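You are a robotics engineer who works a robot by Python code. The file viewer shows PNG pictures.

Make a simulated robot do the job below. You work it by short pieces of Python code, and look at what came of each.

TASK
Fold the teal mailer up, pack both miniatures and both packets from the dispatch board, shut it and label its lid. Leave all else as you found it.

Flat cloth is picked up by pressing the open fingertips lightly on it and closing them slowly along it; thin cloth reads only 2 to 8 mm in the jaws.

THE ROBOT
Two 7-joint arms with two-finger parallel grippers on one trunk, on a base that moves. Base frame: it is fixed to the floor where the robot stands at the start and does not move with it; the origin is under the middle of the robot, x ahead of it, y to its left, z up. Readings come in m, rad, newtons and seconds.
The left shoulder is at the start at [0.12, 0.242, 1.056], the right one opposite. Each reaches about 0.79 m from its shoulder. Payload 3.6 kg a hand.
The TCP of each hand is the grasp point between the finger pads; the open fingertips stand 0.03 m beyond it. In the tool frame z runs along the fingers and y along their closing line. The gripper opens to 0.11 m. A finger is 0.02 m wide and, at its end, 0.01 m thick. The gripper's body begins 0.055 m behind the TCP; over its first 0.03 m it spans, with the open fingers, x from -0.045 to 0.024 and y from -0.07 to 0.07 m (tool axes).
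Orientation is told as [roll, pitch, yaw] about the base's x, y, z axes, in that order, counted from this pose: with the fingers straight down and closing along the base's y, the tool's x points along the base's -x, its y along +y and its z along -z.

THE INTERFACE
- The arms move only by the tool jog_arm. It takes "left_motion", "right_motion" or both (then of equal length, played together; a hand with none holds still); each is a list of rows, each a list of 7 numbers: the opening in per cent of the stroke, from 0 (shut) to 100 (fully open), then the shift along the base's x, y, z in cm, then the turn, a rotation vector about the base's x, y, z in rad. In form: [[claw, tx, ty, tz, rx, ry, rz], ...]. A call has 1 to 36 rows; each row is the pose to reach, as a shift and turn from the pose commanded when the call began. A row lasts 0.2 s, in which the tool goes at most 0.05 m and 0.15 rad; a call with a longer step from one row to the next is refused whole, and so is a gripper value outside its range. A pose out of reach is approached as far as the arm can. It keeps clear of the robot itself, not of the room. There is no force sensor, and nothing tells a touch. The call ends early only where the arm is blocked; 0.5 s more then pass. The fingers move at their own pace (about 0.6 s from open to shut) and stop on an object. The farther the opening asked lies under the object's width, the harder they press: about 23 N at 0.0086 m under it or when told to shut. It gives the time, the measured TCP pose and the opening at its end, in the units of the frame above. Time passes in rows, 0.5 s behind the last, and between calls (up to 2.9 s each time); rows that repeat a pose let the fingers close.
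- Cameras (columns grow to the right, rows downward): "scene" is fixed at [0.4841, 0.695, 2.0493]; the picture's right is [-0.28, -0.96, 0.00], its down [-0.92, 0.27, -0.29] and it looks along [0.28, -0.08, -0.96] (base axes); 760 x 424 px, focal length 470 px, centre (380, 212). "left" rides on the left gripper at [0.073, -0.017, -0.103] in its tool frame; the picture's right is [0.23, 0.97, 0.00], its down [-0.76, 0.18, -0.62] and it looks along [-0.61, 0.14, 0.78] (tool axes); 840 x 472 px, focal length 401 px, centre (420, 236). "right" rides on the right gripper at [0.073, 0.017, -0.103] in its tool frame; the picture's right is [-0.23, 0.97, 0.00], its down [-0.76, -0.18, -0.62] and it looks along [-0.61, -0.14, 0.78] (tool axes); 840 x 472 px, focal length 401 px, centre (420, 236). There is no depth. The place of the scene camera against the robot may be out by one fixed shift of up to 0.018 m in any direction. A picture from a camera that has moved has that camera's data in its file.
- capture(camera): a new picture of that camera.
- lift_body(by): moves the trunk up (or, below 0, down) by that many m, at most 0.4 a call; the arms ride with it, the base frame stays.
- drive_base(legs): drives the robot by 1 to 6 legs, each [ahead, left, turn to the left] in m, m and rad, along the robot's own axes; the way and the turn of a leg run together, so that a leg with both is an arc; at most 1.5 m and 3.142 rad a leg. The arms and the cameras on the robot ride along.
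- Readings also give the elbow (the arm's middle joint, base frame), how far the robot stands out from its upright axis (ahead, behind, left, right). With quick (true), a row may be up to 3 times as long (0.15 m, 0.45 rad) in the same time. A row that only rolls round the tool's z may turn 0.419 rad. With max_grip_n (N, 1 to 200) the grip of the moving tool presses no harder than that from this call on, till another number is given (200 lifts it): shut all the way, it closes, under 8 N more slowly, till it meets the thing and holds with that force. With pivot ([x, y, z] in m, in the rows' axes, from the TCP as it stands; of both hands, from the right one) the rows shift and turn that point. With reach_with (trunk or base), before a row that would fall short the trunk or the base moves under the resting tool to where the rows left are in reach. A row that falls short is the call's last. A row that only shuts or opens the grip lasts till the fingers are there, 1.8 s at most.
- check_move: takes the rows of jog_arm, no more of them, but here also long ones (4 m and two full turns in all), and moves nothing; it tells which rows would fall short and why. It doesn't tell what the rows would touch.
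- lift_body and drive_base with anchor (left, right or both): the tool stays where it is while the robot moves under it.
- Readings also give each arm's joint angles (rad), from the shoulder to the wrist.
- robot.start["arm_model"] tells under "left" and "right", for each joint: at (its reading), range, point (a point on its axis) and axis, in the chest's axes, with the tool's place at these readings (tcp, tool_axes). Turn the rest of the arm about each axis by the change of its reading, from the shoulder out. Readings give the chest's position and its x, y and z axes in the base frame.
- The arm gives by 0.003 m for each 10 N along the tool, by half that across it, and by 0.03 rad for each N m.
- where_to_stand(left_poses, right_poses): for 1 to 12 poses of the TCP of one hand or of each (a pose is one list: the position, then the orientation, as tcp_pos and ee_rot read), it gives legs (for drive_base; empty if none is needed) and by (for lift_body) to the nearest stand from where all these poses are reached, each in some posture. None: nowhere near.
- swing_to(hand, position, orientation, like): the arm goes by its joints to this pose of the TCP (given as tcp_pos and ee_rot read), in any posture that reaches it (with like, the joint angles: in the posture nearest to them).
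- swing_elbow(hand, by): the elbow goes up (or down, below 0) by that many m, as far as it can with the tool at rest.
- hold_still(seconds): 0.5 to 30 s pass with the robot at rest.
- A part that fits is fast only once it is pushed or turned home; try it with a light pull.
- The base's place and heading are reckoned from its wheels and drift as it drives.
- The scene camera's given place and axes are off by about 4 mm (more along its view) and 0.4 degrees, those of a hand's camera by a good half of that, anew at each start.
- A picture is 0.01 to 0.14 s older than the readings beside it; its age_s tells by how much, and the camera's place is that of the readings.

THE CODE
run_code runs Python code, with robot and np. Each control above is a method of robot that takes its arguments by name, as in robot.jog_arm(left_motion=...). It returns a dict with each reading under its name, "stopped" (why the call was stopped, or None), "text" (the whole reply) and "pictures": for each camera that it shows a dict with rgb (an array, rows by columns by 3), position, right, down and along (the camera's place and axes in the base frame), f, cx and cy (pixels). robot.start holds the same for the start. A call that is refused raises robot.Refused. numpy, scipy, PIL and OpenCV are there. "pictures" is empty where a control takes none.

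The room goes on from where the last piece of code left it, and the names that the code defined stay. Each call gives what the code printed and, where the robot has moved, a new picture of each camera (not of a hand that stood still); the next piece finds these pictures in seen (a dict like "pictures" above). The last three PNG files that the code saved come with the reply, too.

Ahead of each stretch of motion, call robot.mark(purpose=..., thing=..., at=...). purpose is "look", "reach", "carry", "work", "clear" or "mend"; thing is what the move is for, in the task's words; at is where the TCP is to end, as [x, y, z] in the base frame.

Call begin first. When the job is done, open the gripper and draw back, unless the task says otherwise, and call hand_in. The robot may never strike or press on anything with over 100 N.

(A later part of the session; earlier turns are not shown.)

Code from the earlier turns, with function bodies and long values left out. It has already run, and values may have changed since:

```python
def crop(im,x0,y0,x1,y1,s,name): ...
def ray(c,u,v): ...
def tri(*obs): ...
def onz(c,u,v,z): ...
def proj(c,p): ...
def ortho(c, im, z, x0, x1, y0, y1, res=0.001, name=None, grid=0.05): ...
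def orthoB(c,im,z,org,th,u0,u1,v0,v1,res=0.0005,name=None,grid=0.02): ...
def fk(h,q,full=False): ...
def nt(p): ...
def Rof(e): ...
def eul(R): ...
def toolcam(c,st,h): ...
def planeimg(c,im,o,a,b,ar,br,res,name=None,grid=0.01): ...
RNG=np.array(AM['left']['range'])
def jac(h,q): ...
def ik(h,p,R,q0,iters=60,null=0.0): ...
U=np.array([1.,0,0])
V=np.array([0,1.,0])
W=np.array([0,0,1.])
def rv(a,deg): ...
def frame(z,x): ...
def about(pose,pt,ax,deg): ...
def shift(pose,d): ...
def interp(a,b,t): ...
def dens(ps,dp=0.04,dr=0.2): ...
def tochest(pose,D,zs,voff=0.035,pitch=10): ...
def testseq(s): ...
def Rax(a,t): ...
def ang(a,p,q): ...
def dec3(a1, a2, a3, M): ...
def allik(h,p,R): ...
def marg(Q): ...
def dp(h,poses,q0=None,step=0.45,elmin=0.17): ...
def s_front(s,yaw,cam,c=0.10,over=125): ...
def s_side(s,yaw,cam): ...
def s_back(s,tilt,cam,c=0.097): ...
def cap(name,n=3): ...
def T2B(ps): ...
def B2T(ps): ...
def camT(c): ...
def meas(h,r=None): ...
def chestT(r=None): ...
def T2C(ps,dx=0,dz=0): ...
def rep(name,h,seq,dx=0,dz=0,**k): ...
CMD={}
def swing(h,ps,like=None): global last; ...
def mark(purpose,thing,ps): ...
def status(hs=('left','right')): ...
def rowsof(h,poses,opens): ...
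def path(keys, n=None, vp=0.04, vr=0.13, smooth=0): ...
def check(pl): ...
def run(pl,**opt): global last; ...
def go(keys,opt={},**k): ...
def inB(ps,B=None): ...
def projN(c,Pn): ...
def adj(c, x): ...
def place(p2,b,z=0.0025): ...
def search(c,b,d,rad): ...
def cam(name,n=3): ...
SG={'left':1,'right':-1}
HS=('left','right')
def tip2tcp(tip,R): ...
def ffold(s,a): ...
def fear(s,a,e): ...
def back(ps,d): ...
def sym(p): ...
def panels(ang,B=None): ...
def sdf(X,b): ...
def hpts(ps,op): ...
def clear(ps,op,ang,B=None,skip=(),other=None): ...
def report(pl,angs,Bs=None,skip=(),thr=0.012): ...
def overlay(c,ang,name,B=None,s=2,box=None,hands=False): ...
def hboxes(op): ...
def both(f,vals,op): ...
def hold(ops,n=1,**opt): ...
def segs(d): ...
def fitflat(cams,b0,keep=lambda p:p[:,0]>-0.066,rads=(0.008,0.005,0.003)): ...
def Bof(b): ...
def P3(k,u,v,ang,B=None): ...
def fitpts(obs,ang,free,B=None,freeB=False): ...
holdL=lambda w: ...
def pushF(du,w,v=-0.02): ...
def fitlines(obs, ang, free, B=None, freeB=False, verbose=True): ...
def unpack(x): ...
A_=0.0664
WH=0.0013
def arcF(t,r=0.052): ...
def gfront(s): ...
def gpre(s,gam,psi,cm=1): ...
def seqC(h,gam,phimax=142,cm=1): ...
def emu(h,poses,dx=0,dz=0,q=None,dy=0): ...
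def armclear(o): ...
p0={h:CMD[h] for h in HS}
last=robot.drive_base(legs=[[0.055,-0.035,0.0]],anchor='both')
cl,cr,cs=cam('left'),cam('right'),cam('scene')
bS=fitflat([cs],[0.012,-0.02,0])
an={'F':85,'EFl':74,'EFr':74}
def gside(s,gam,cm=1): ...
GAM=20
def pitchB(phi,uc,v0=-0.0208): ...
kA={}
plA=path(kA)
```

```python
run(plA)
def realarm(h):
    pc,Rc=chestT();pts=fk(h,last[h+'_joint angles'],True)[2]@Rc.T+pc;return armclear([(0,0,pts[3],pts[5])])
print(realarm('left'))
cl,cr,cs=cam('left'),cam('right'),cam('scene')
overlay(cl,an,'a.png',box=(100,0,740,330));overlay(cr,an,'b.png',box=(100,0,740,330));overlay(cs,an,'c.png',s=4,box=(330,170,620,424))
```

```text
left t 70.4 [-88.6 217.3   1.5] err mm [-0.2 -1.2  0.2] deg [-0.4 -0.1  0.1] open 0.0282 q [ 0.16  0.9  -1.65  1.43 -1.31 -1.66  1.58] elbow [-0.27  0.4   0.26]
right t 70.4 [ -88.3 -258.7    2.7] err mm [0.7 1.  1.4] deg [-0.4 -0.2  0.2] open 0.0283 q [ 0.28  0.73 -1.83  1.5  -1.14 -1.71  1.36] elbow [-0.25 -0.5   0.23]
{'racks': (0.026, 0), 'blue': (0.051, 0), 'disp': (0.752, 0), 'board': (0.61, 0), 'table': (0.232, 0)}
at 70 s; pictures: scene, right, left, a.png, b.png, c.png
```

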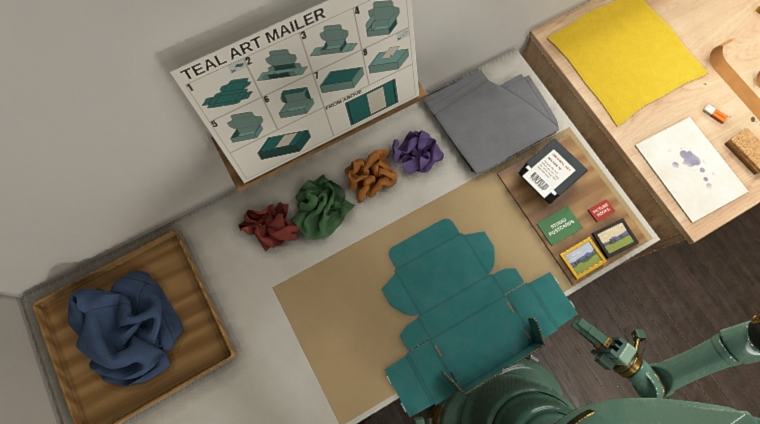

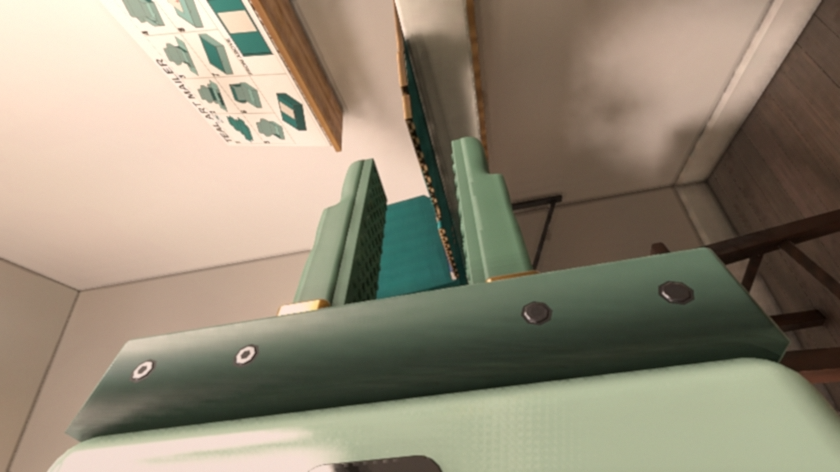

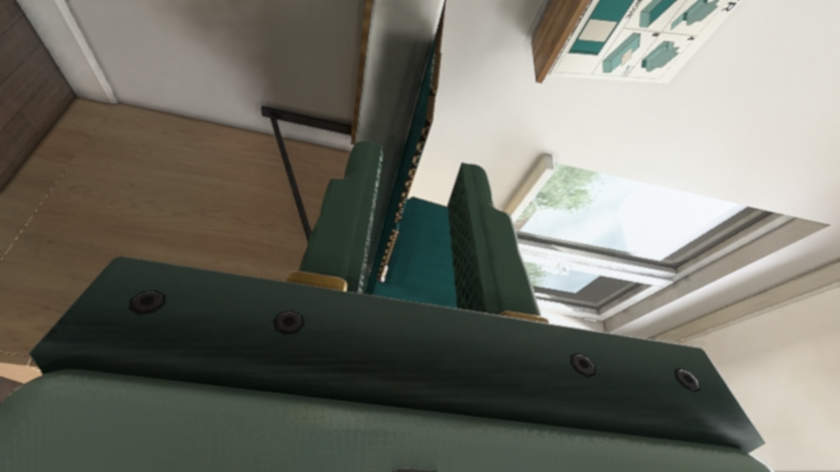

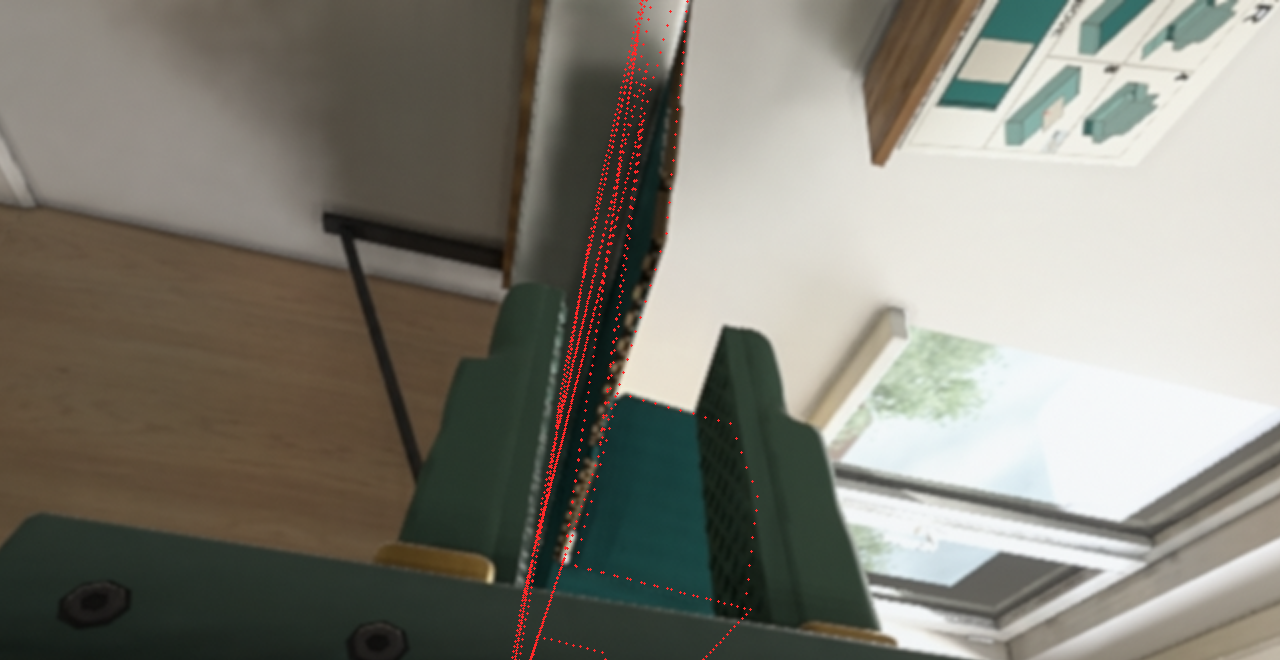

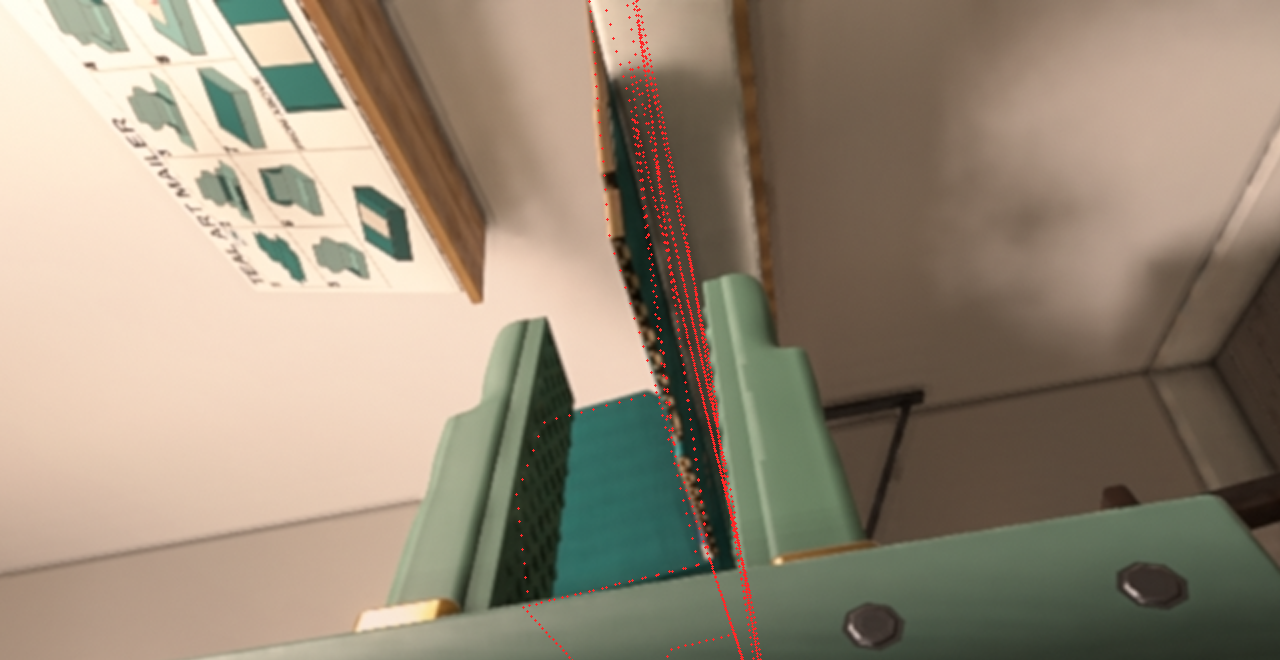

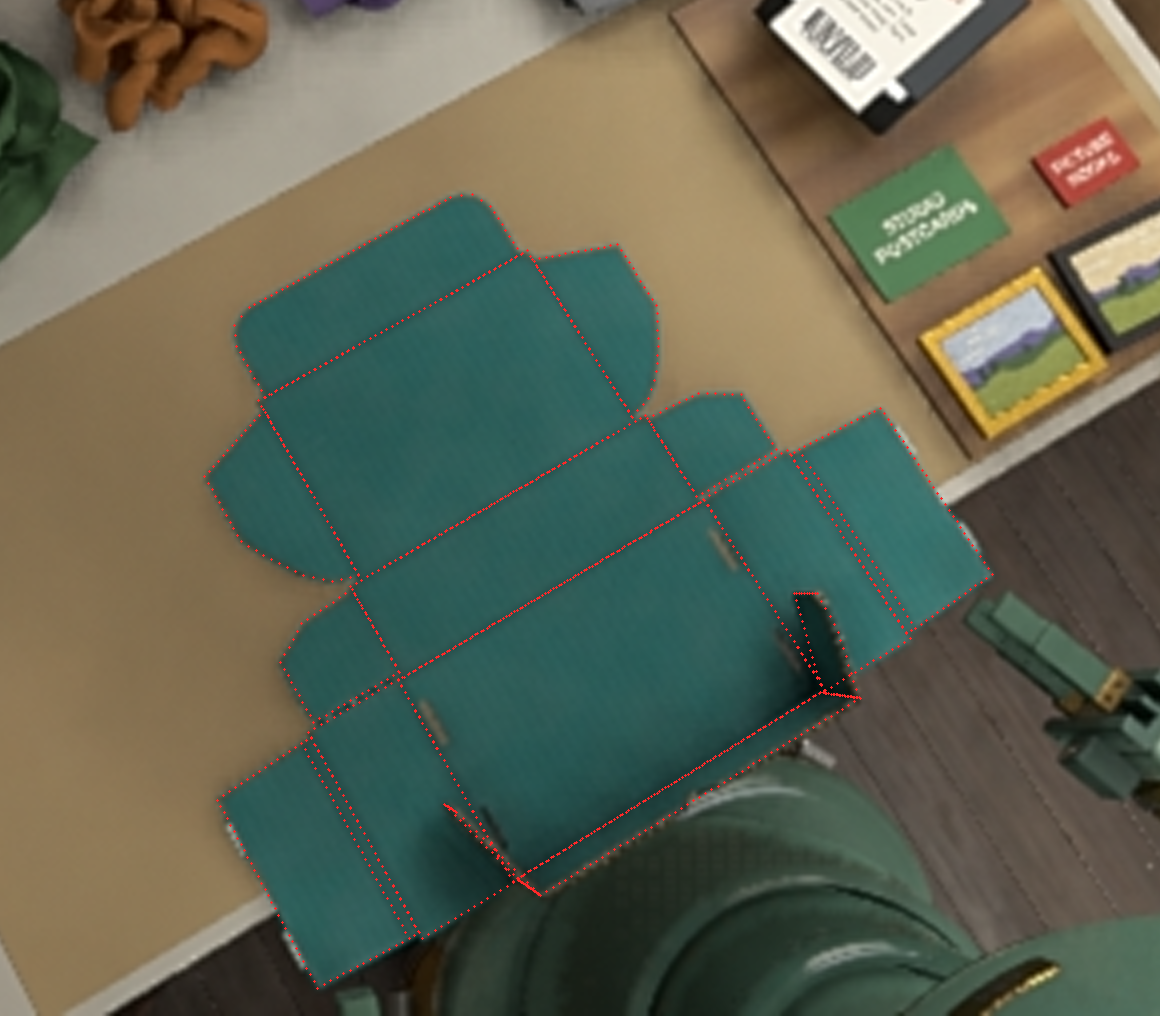

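```python
PH=np.arange(0,144.1,4);UC=np.interp(PH,[0,30,60,90,115,135,144],[0.0786,0.0786,0.07,0.04,0.0,-0.022,-0.025])
Bs=[pitchB(p,u) for p,u in zip(PH,UC)];G={h:gside(SG[h],GAM) for h in HS}
report({h:([inB(G[h],B) for B in Bs[::3]],[2]*len(Bs[::3])) for h in HS},[dict(an,K=p) for p in PH[::3]],Bs[::3],skip=('Il','Ir'),thr=0.03)
go({h:[(inB(G[h],Bs[0]),26)] for h in HS},vp=0.02)
hold({'left':0,'right':0})
mark('work','teal mailer (back wall)',inB(G['left'],Bs[-1]))
go({h:[(inB(G[h],B),0) for B in Bs[1:16]] for h in HS},vr=0.11)
cl,cr,cs=cam('left'),cam('right'),cam('scene');a2=dict(an,K=PH[15])
overlay(cl,a2,'a.png',Bs[15]);overlay(cr,a2,'b.png',Bs[15]);overlay(cs,a2,'c.png',Bs[15],s=4,box=(330,170,620,424))
```

```text
left 13 {'Ol': (22.9, 'tip-', 5), 'Sl': (16.2, 'tip-', 0), 'table': (5.4, 'tip-', 0)}
right 13 {'Or': (22.9, 'tip+', 1), 'Sr': (16.2, 'tip+', 4), 'table': (5.4, 'tip+', 0), 'board': (19.8, 'body', 12), 'disp': (27.2, 'wrist', 12)}
left t 71.7 [-35.2 197.8   0.7] err mm [ 1.8 -1.6 -0.6] deg [-0.4 -0.1 -0.1] open 0.0282 q [ 0.26  0.86 -1.64  1.42 -1.31 -1.53  1.52] elbow [-0.25  0.39  0.26]
right t 71.7 [ -36.6 -239.4    1.4] err mm [0.4 1.6 0.1] deg [-0.5 -0.1  0. ] open 0.0283 q [ 0.38  0.68 -1.83  1.47 -1.09 -1.61  1.31] elbow [-0.22 -0.48  0.23]
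left t 72.2 [-36.7 198.7   2.5] err mm [ 0.3 -0.7  1.2] deg [-0.3 -0.1 -0.1] open 0.0024 q [ 0.26  0.86 -1.64  1.42 -1.31 -1.53  1.52] elbow [-0.25  0.39  0.26]
right t 72.2 [ -36.3 -239.4    1.6] err mm [0.7 1.6 0.3] deg [-0.4 -0.2  0. ] open 0.0019 q [ 0.38  0.68 -1.83  1.47 -1.09 -1.62  1.32] elbow [-0.22 -0.48  0.23]
left t 74.9 [ 12.8 198.3 102.4] err mm [ 0.6 -1.2  1. ] deg [-0.5 -0.5  0.5] open 0.0024 q [ 1.08  1.31 -1.87  2.21  0.48 -0.63  0.04] elbow [-0.2   0.47  0.42]
right t 74.9 [  12.6 -240.4  101.7] err mm [0.3 0.6 0.3] deg [ 0.1 -0.4  0.6] open 0.0019 q [ 1.12  1.02 -1.92  2.25  0.46 -0.96  0.35] elbow [-0.13 -0.56  0.38]
at 75 s; pictures: scene, right, left, a.png, b.png, c.png
```

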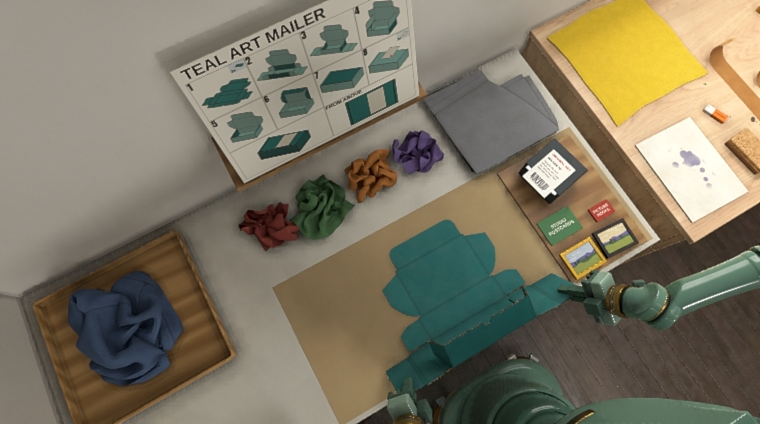

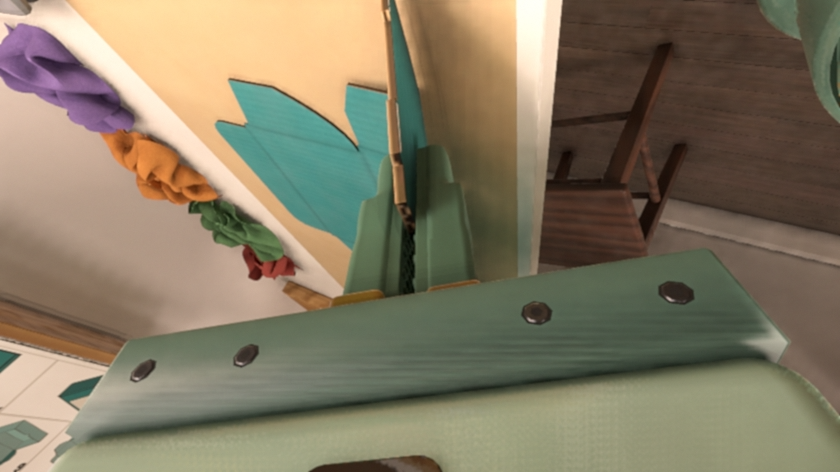

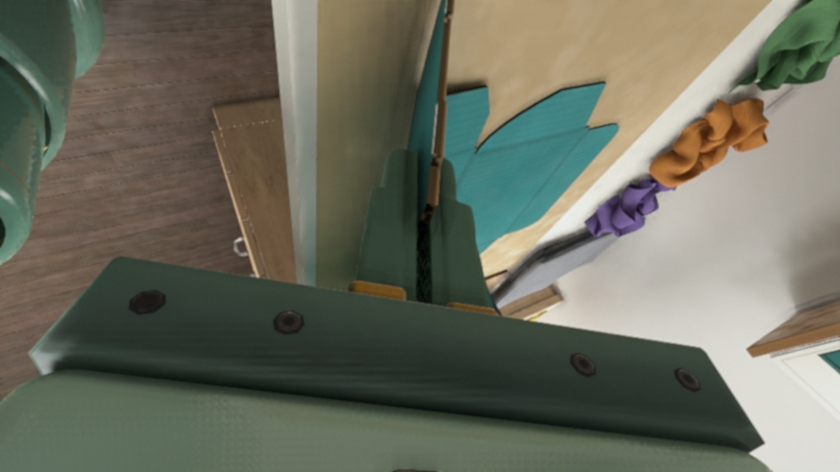

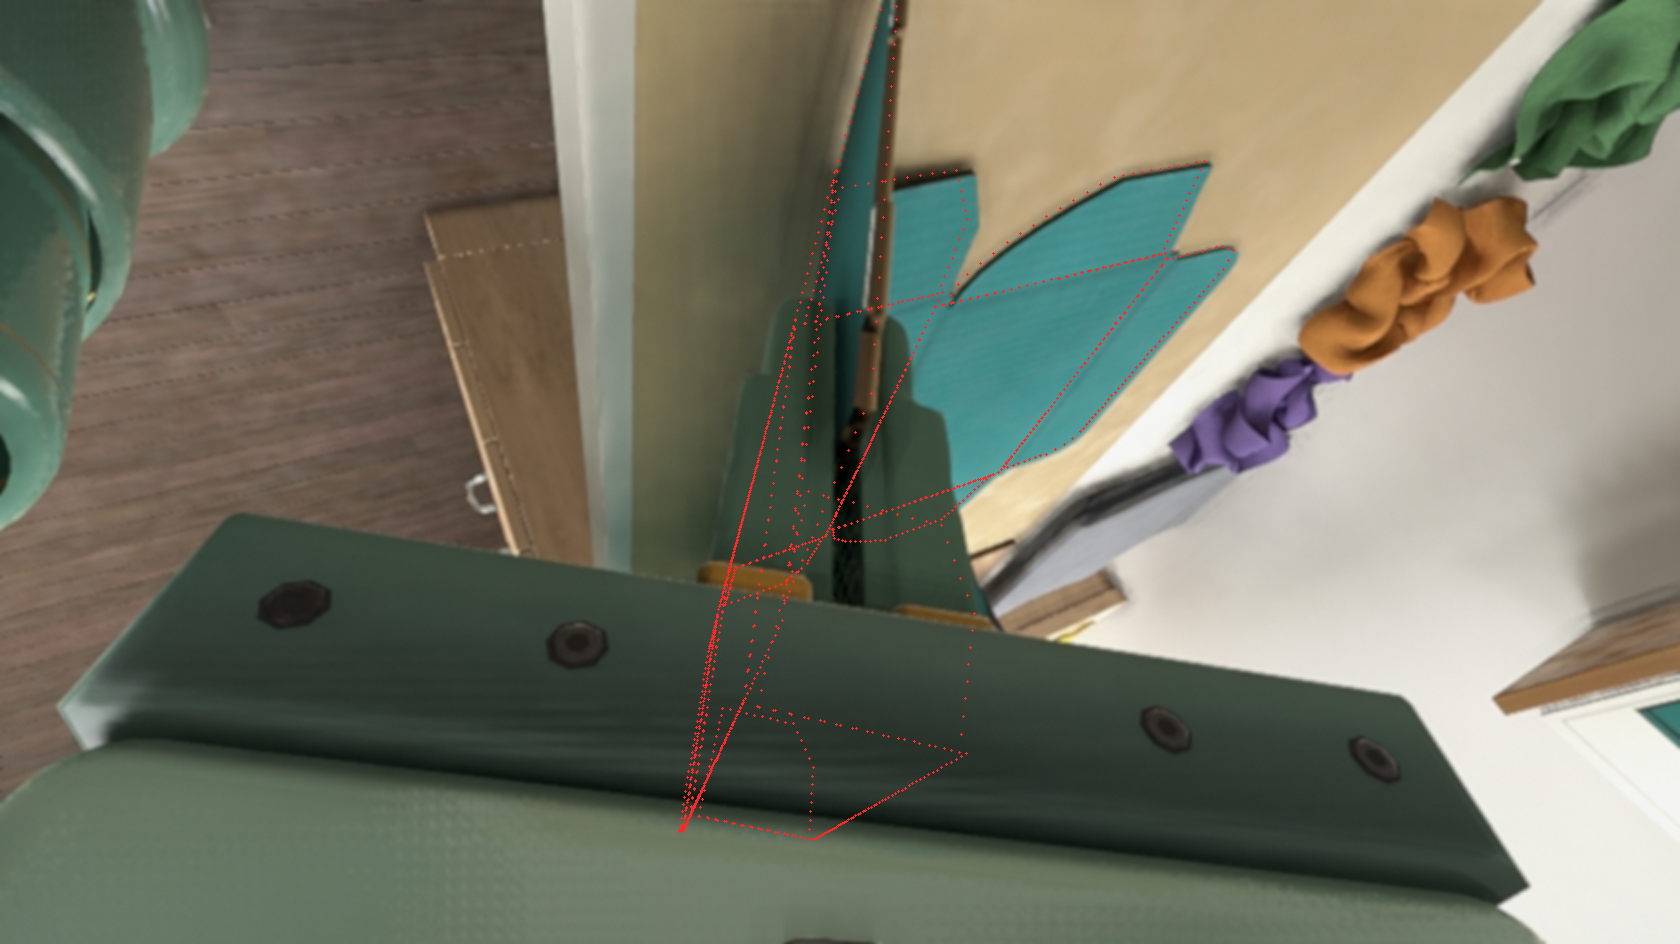

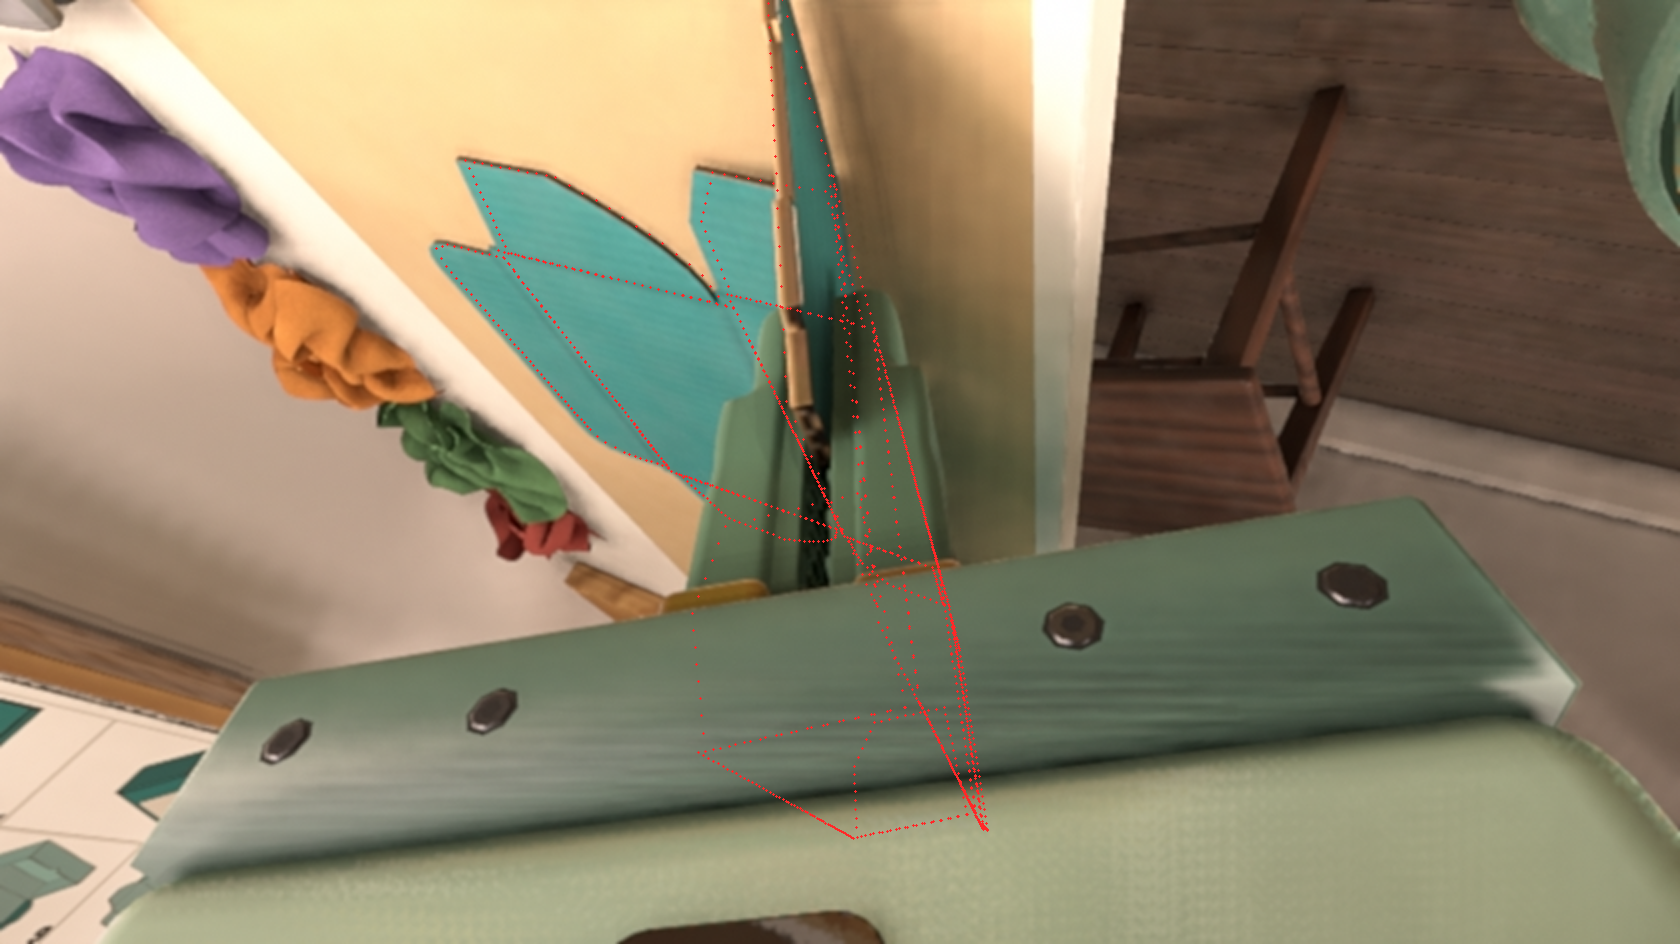

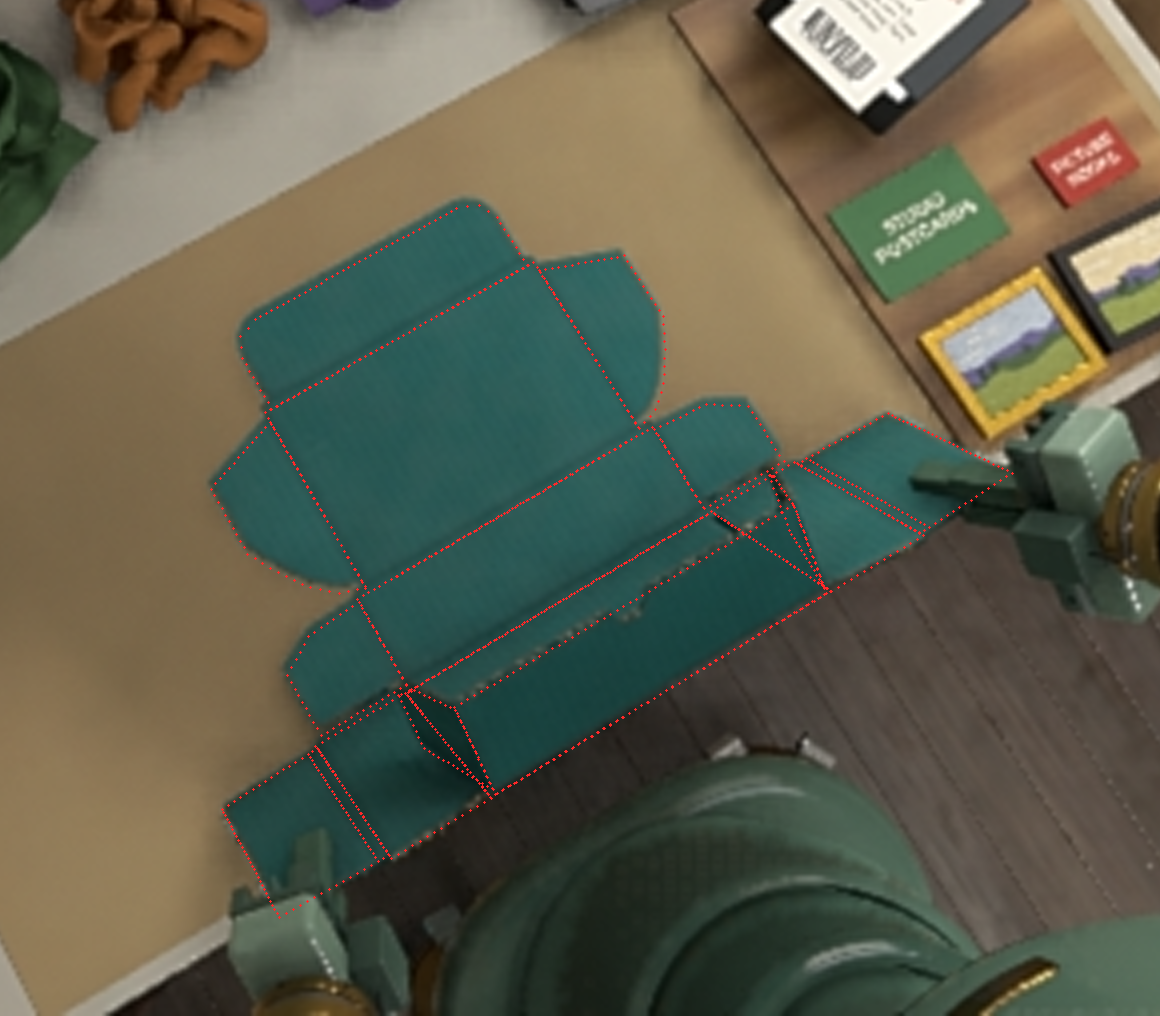

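```python
pl=path({h:[(inB(G[h],B),0) for B in Bs[16:]] for h in HS},vr=0.10);check(pl)
run(pl)
cl,cr,cs=cam('left'),cam('right'),cam('scene');a2=dict(an,K=PH[-1])
overlay(cl,a2,'a.png',Bs[-1]);overlay(cr,a2,'b.png',Bs[-1]);overlay(cs,a2,'c.png',Bs[-1],s=4,box=(330,170,620,424))
```

```text
every row is in reach
left t 78.6 [ 71.6 198.   74.6] err mm [ 3.1 -1.4  5.4] deg [-1.1 -0.4  0.6] open 0.0024 q [ 1.05  0.38 -1.42  0.46  2.87 -2.52 -0.33] elbow [-0.03  0.26  0.32]
right t 78.6 [  71.  -239.6   74.6] err mm [2.5 1.5 5.4] deg [ 1.3 -0.3 -0.4] open 0.0019 q [ 1.08  0.28 -1.53  0.58  2.86 -2.31 -0.29] elbow [-0.03 -0.37  0.32]
at 79 s; pictures: scene, right, left, a.png, b.png, c.png
```

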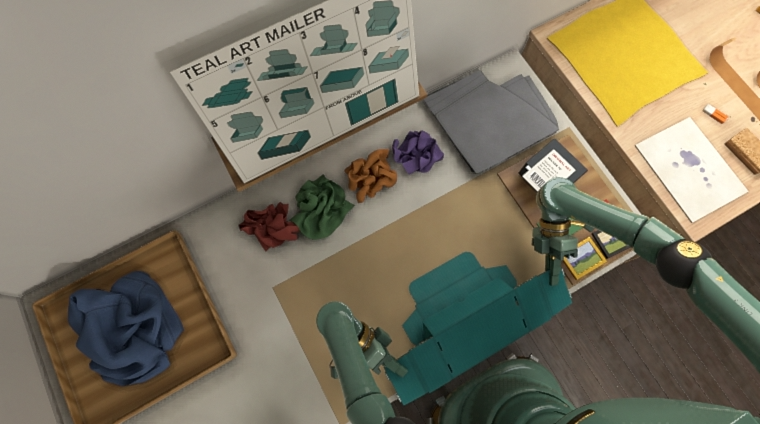

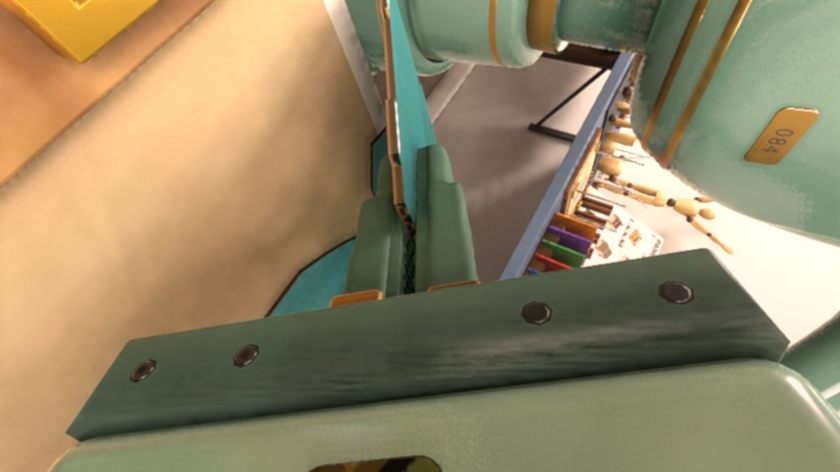

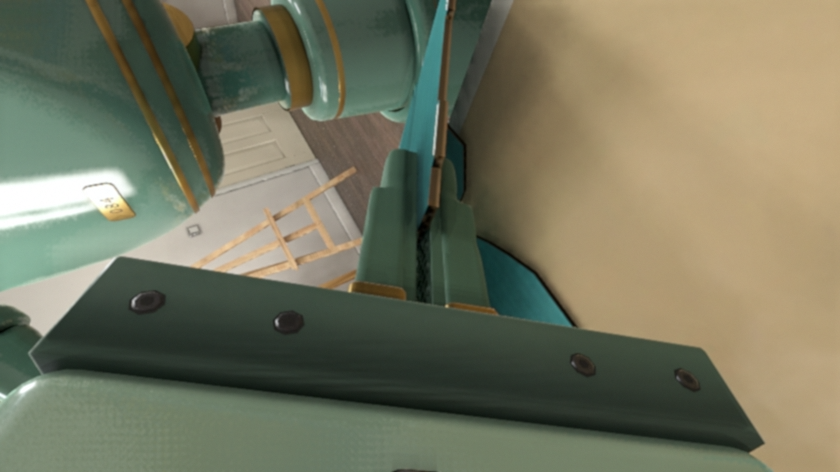

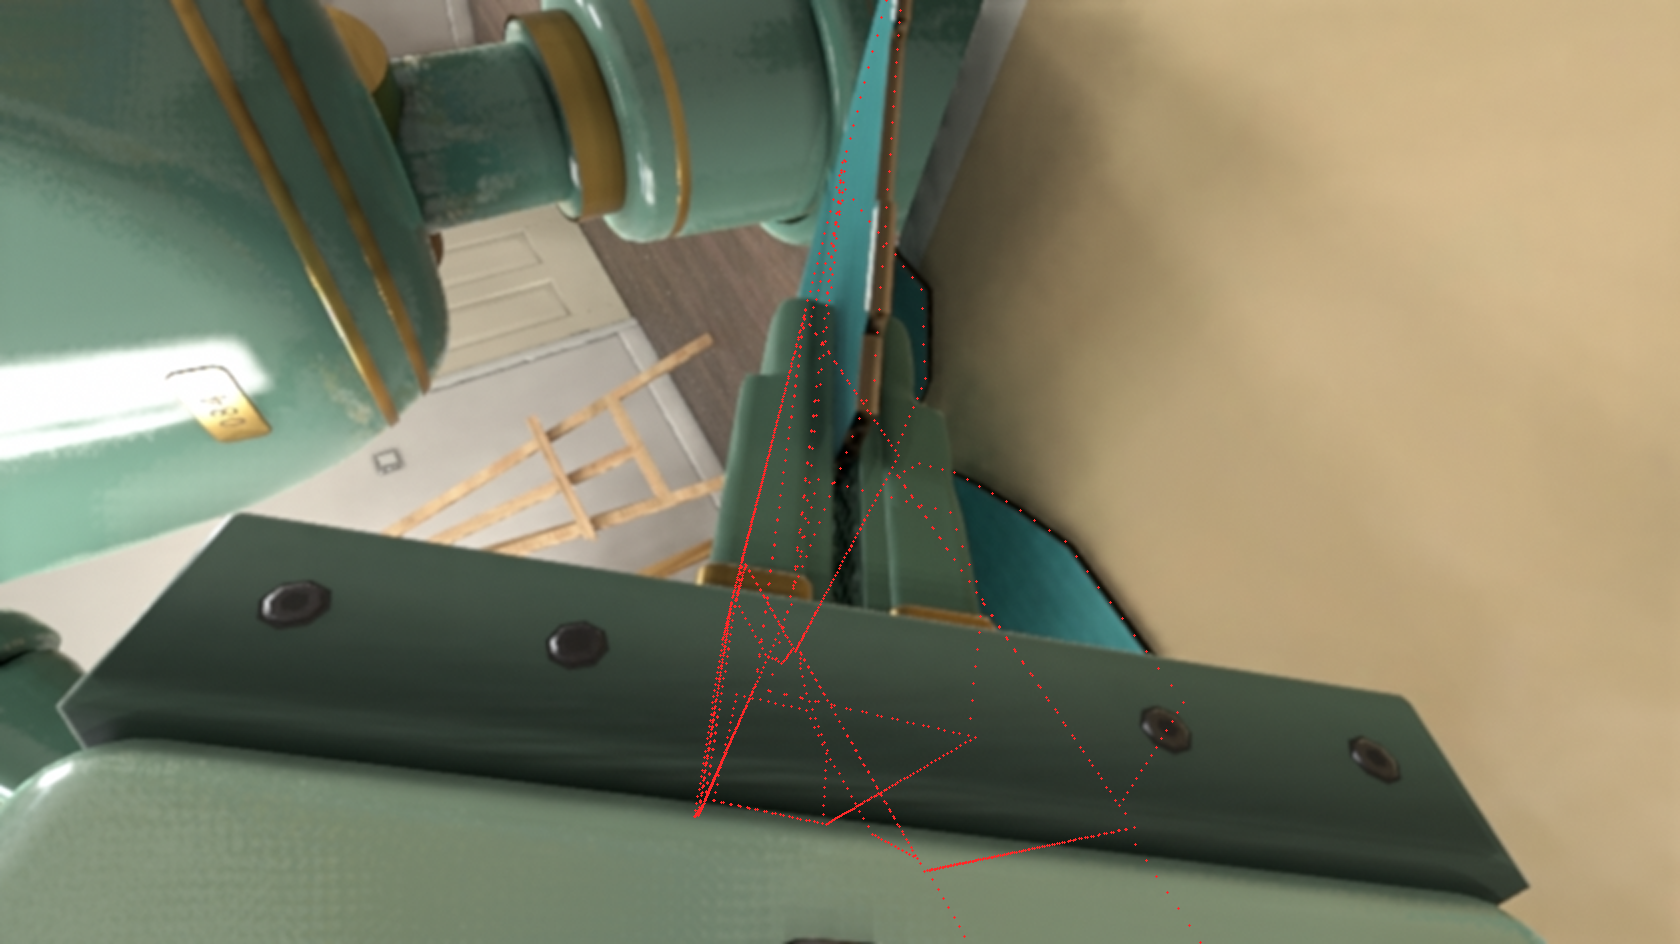

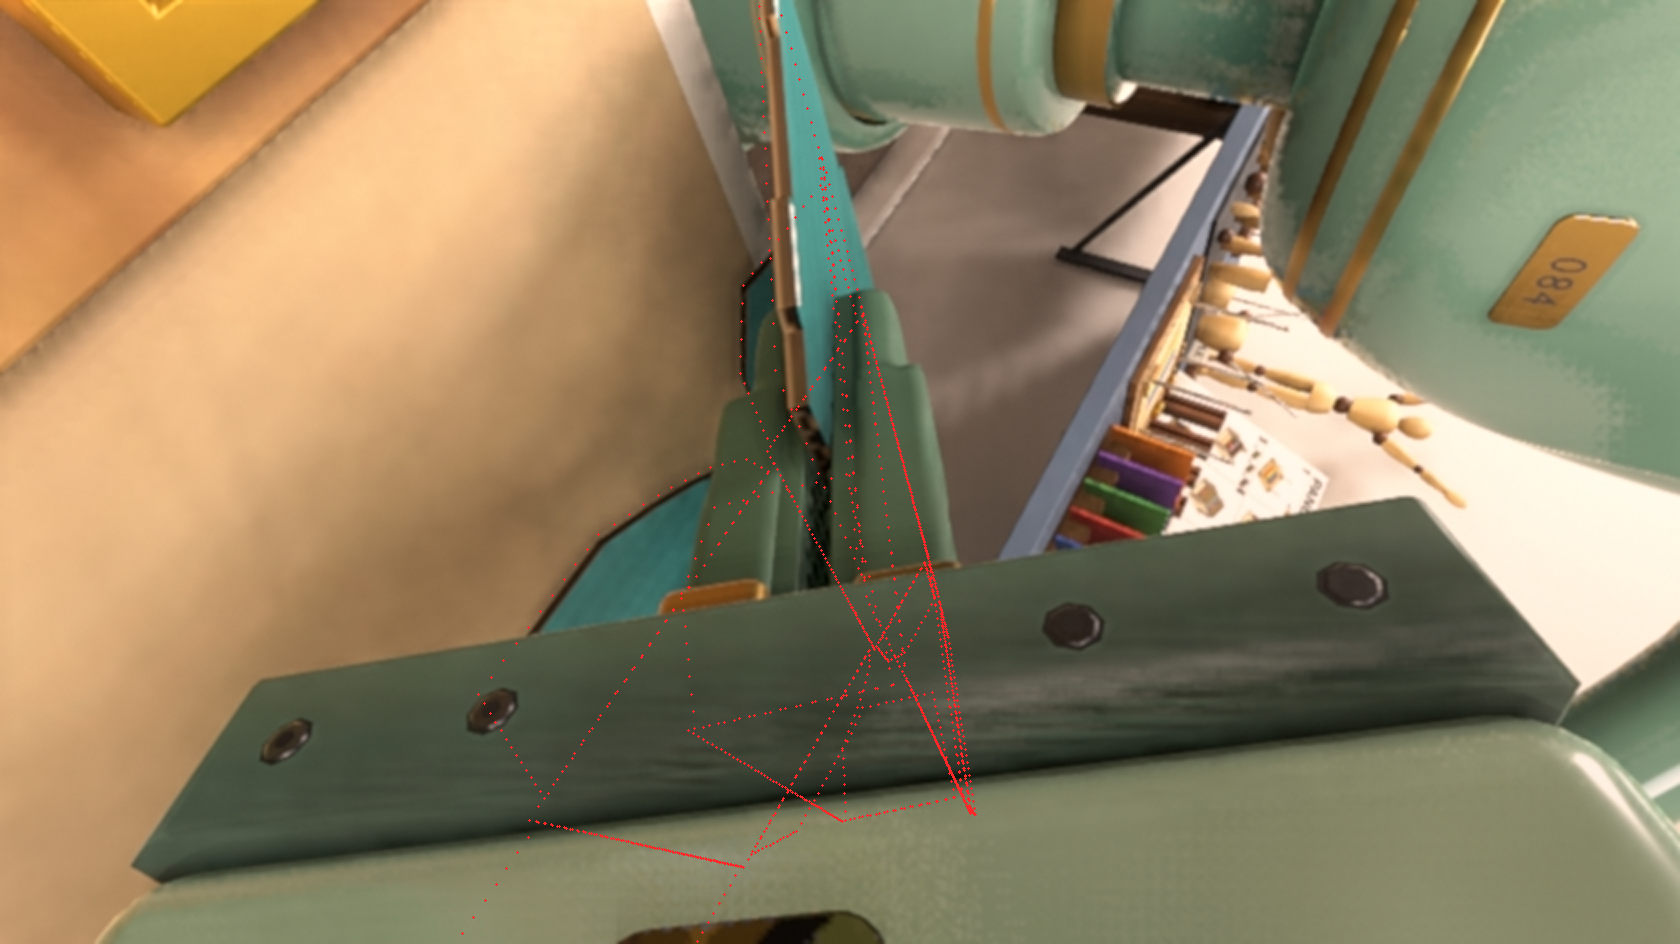

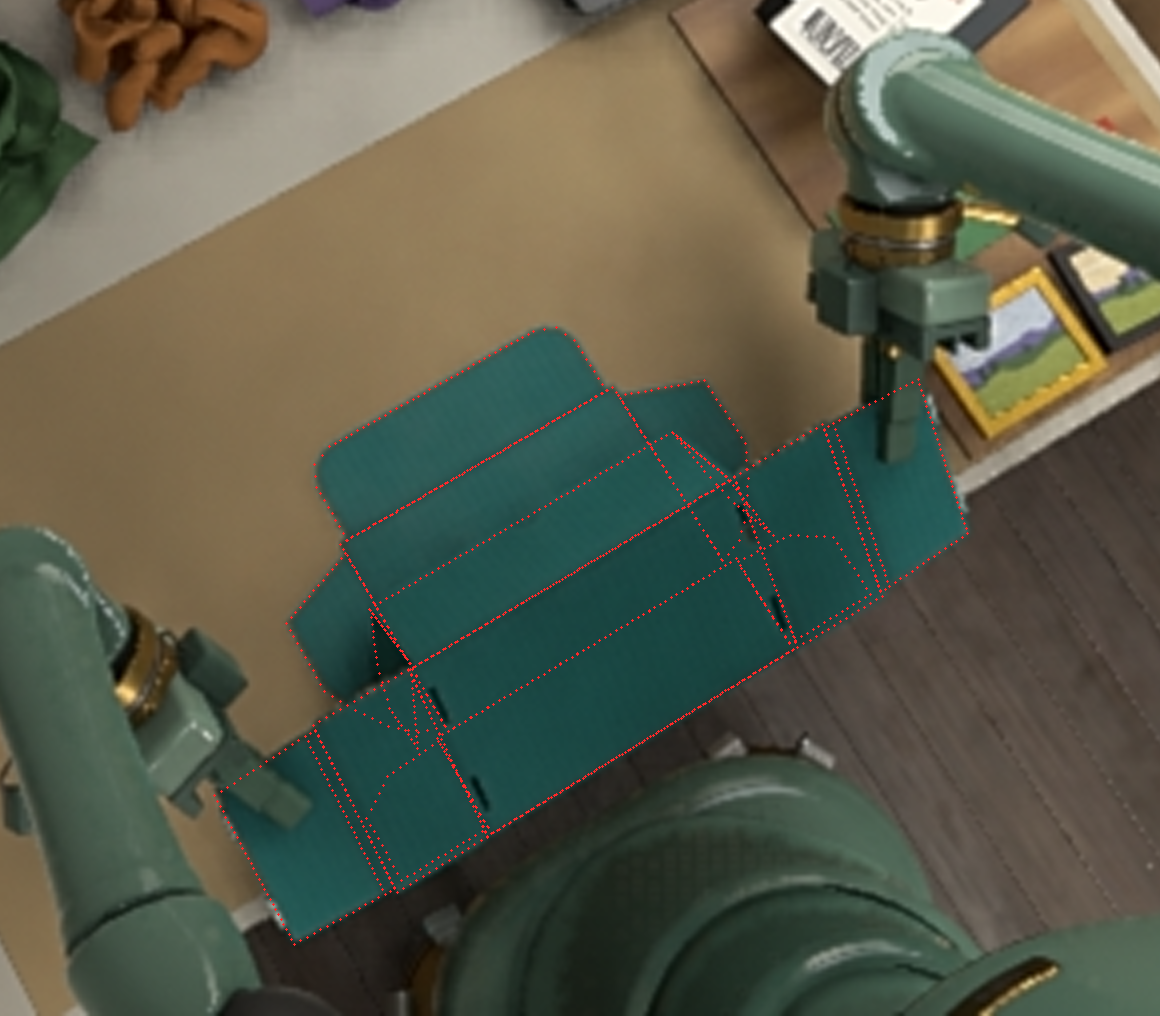

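```python
pl=path({h:[(inB(G[h],B),0) for B in Bs[::-1][1:]] for h in HS},vr=0.125);print(len(pl['left'][0]));check(pl)
mark('work','teal mailer (back wall)',inB(G['left'],Bs[0]))
run(pl)
cl,cr,cs=cam('left'),cam('right'),cam('scene');BX=Bs[0];an['K']=70
overlay(cl,an,'a.png');overlay(cr,an,'b.png');overlay(cs,an,'c.png',s=4,box=(330,170,620,424))
```

```text
22
every row is in reach
left t 83.4 [-36.6 198.4   0.8] err mm [ 0.4 -1.1 -0.5] deg [-0.2 -0.2 -0.9] open 0.0024 q [-0.3   0.68 -0.69  1.42 -2.15 -1.03  1.62] elbow [-0.36  0.36  0.24]
right t 83.4 [ -37.  -239.6    2. ] err mm [-0.   1.5  0.7] deg [ 0.1 -0.2  0.9] open 0.0019 q [-0.05  0.65 -1.15  1.46 -1.69 -1.16  1.26] elbow [-0.31 -0.48  0.22]
at 83 s; pictures: scene, right, left, a.png, b.png, c.png
```

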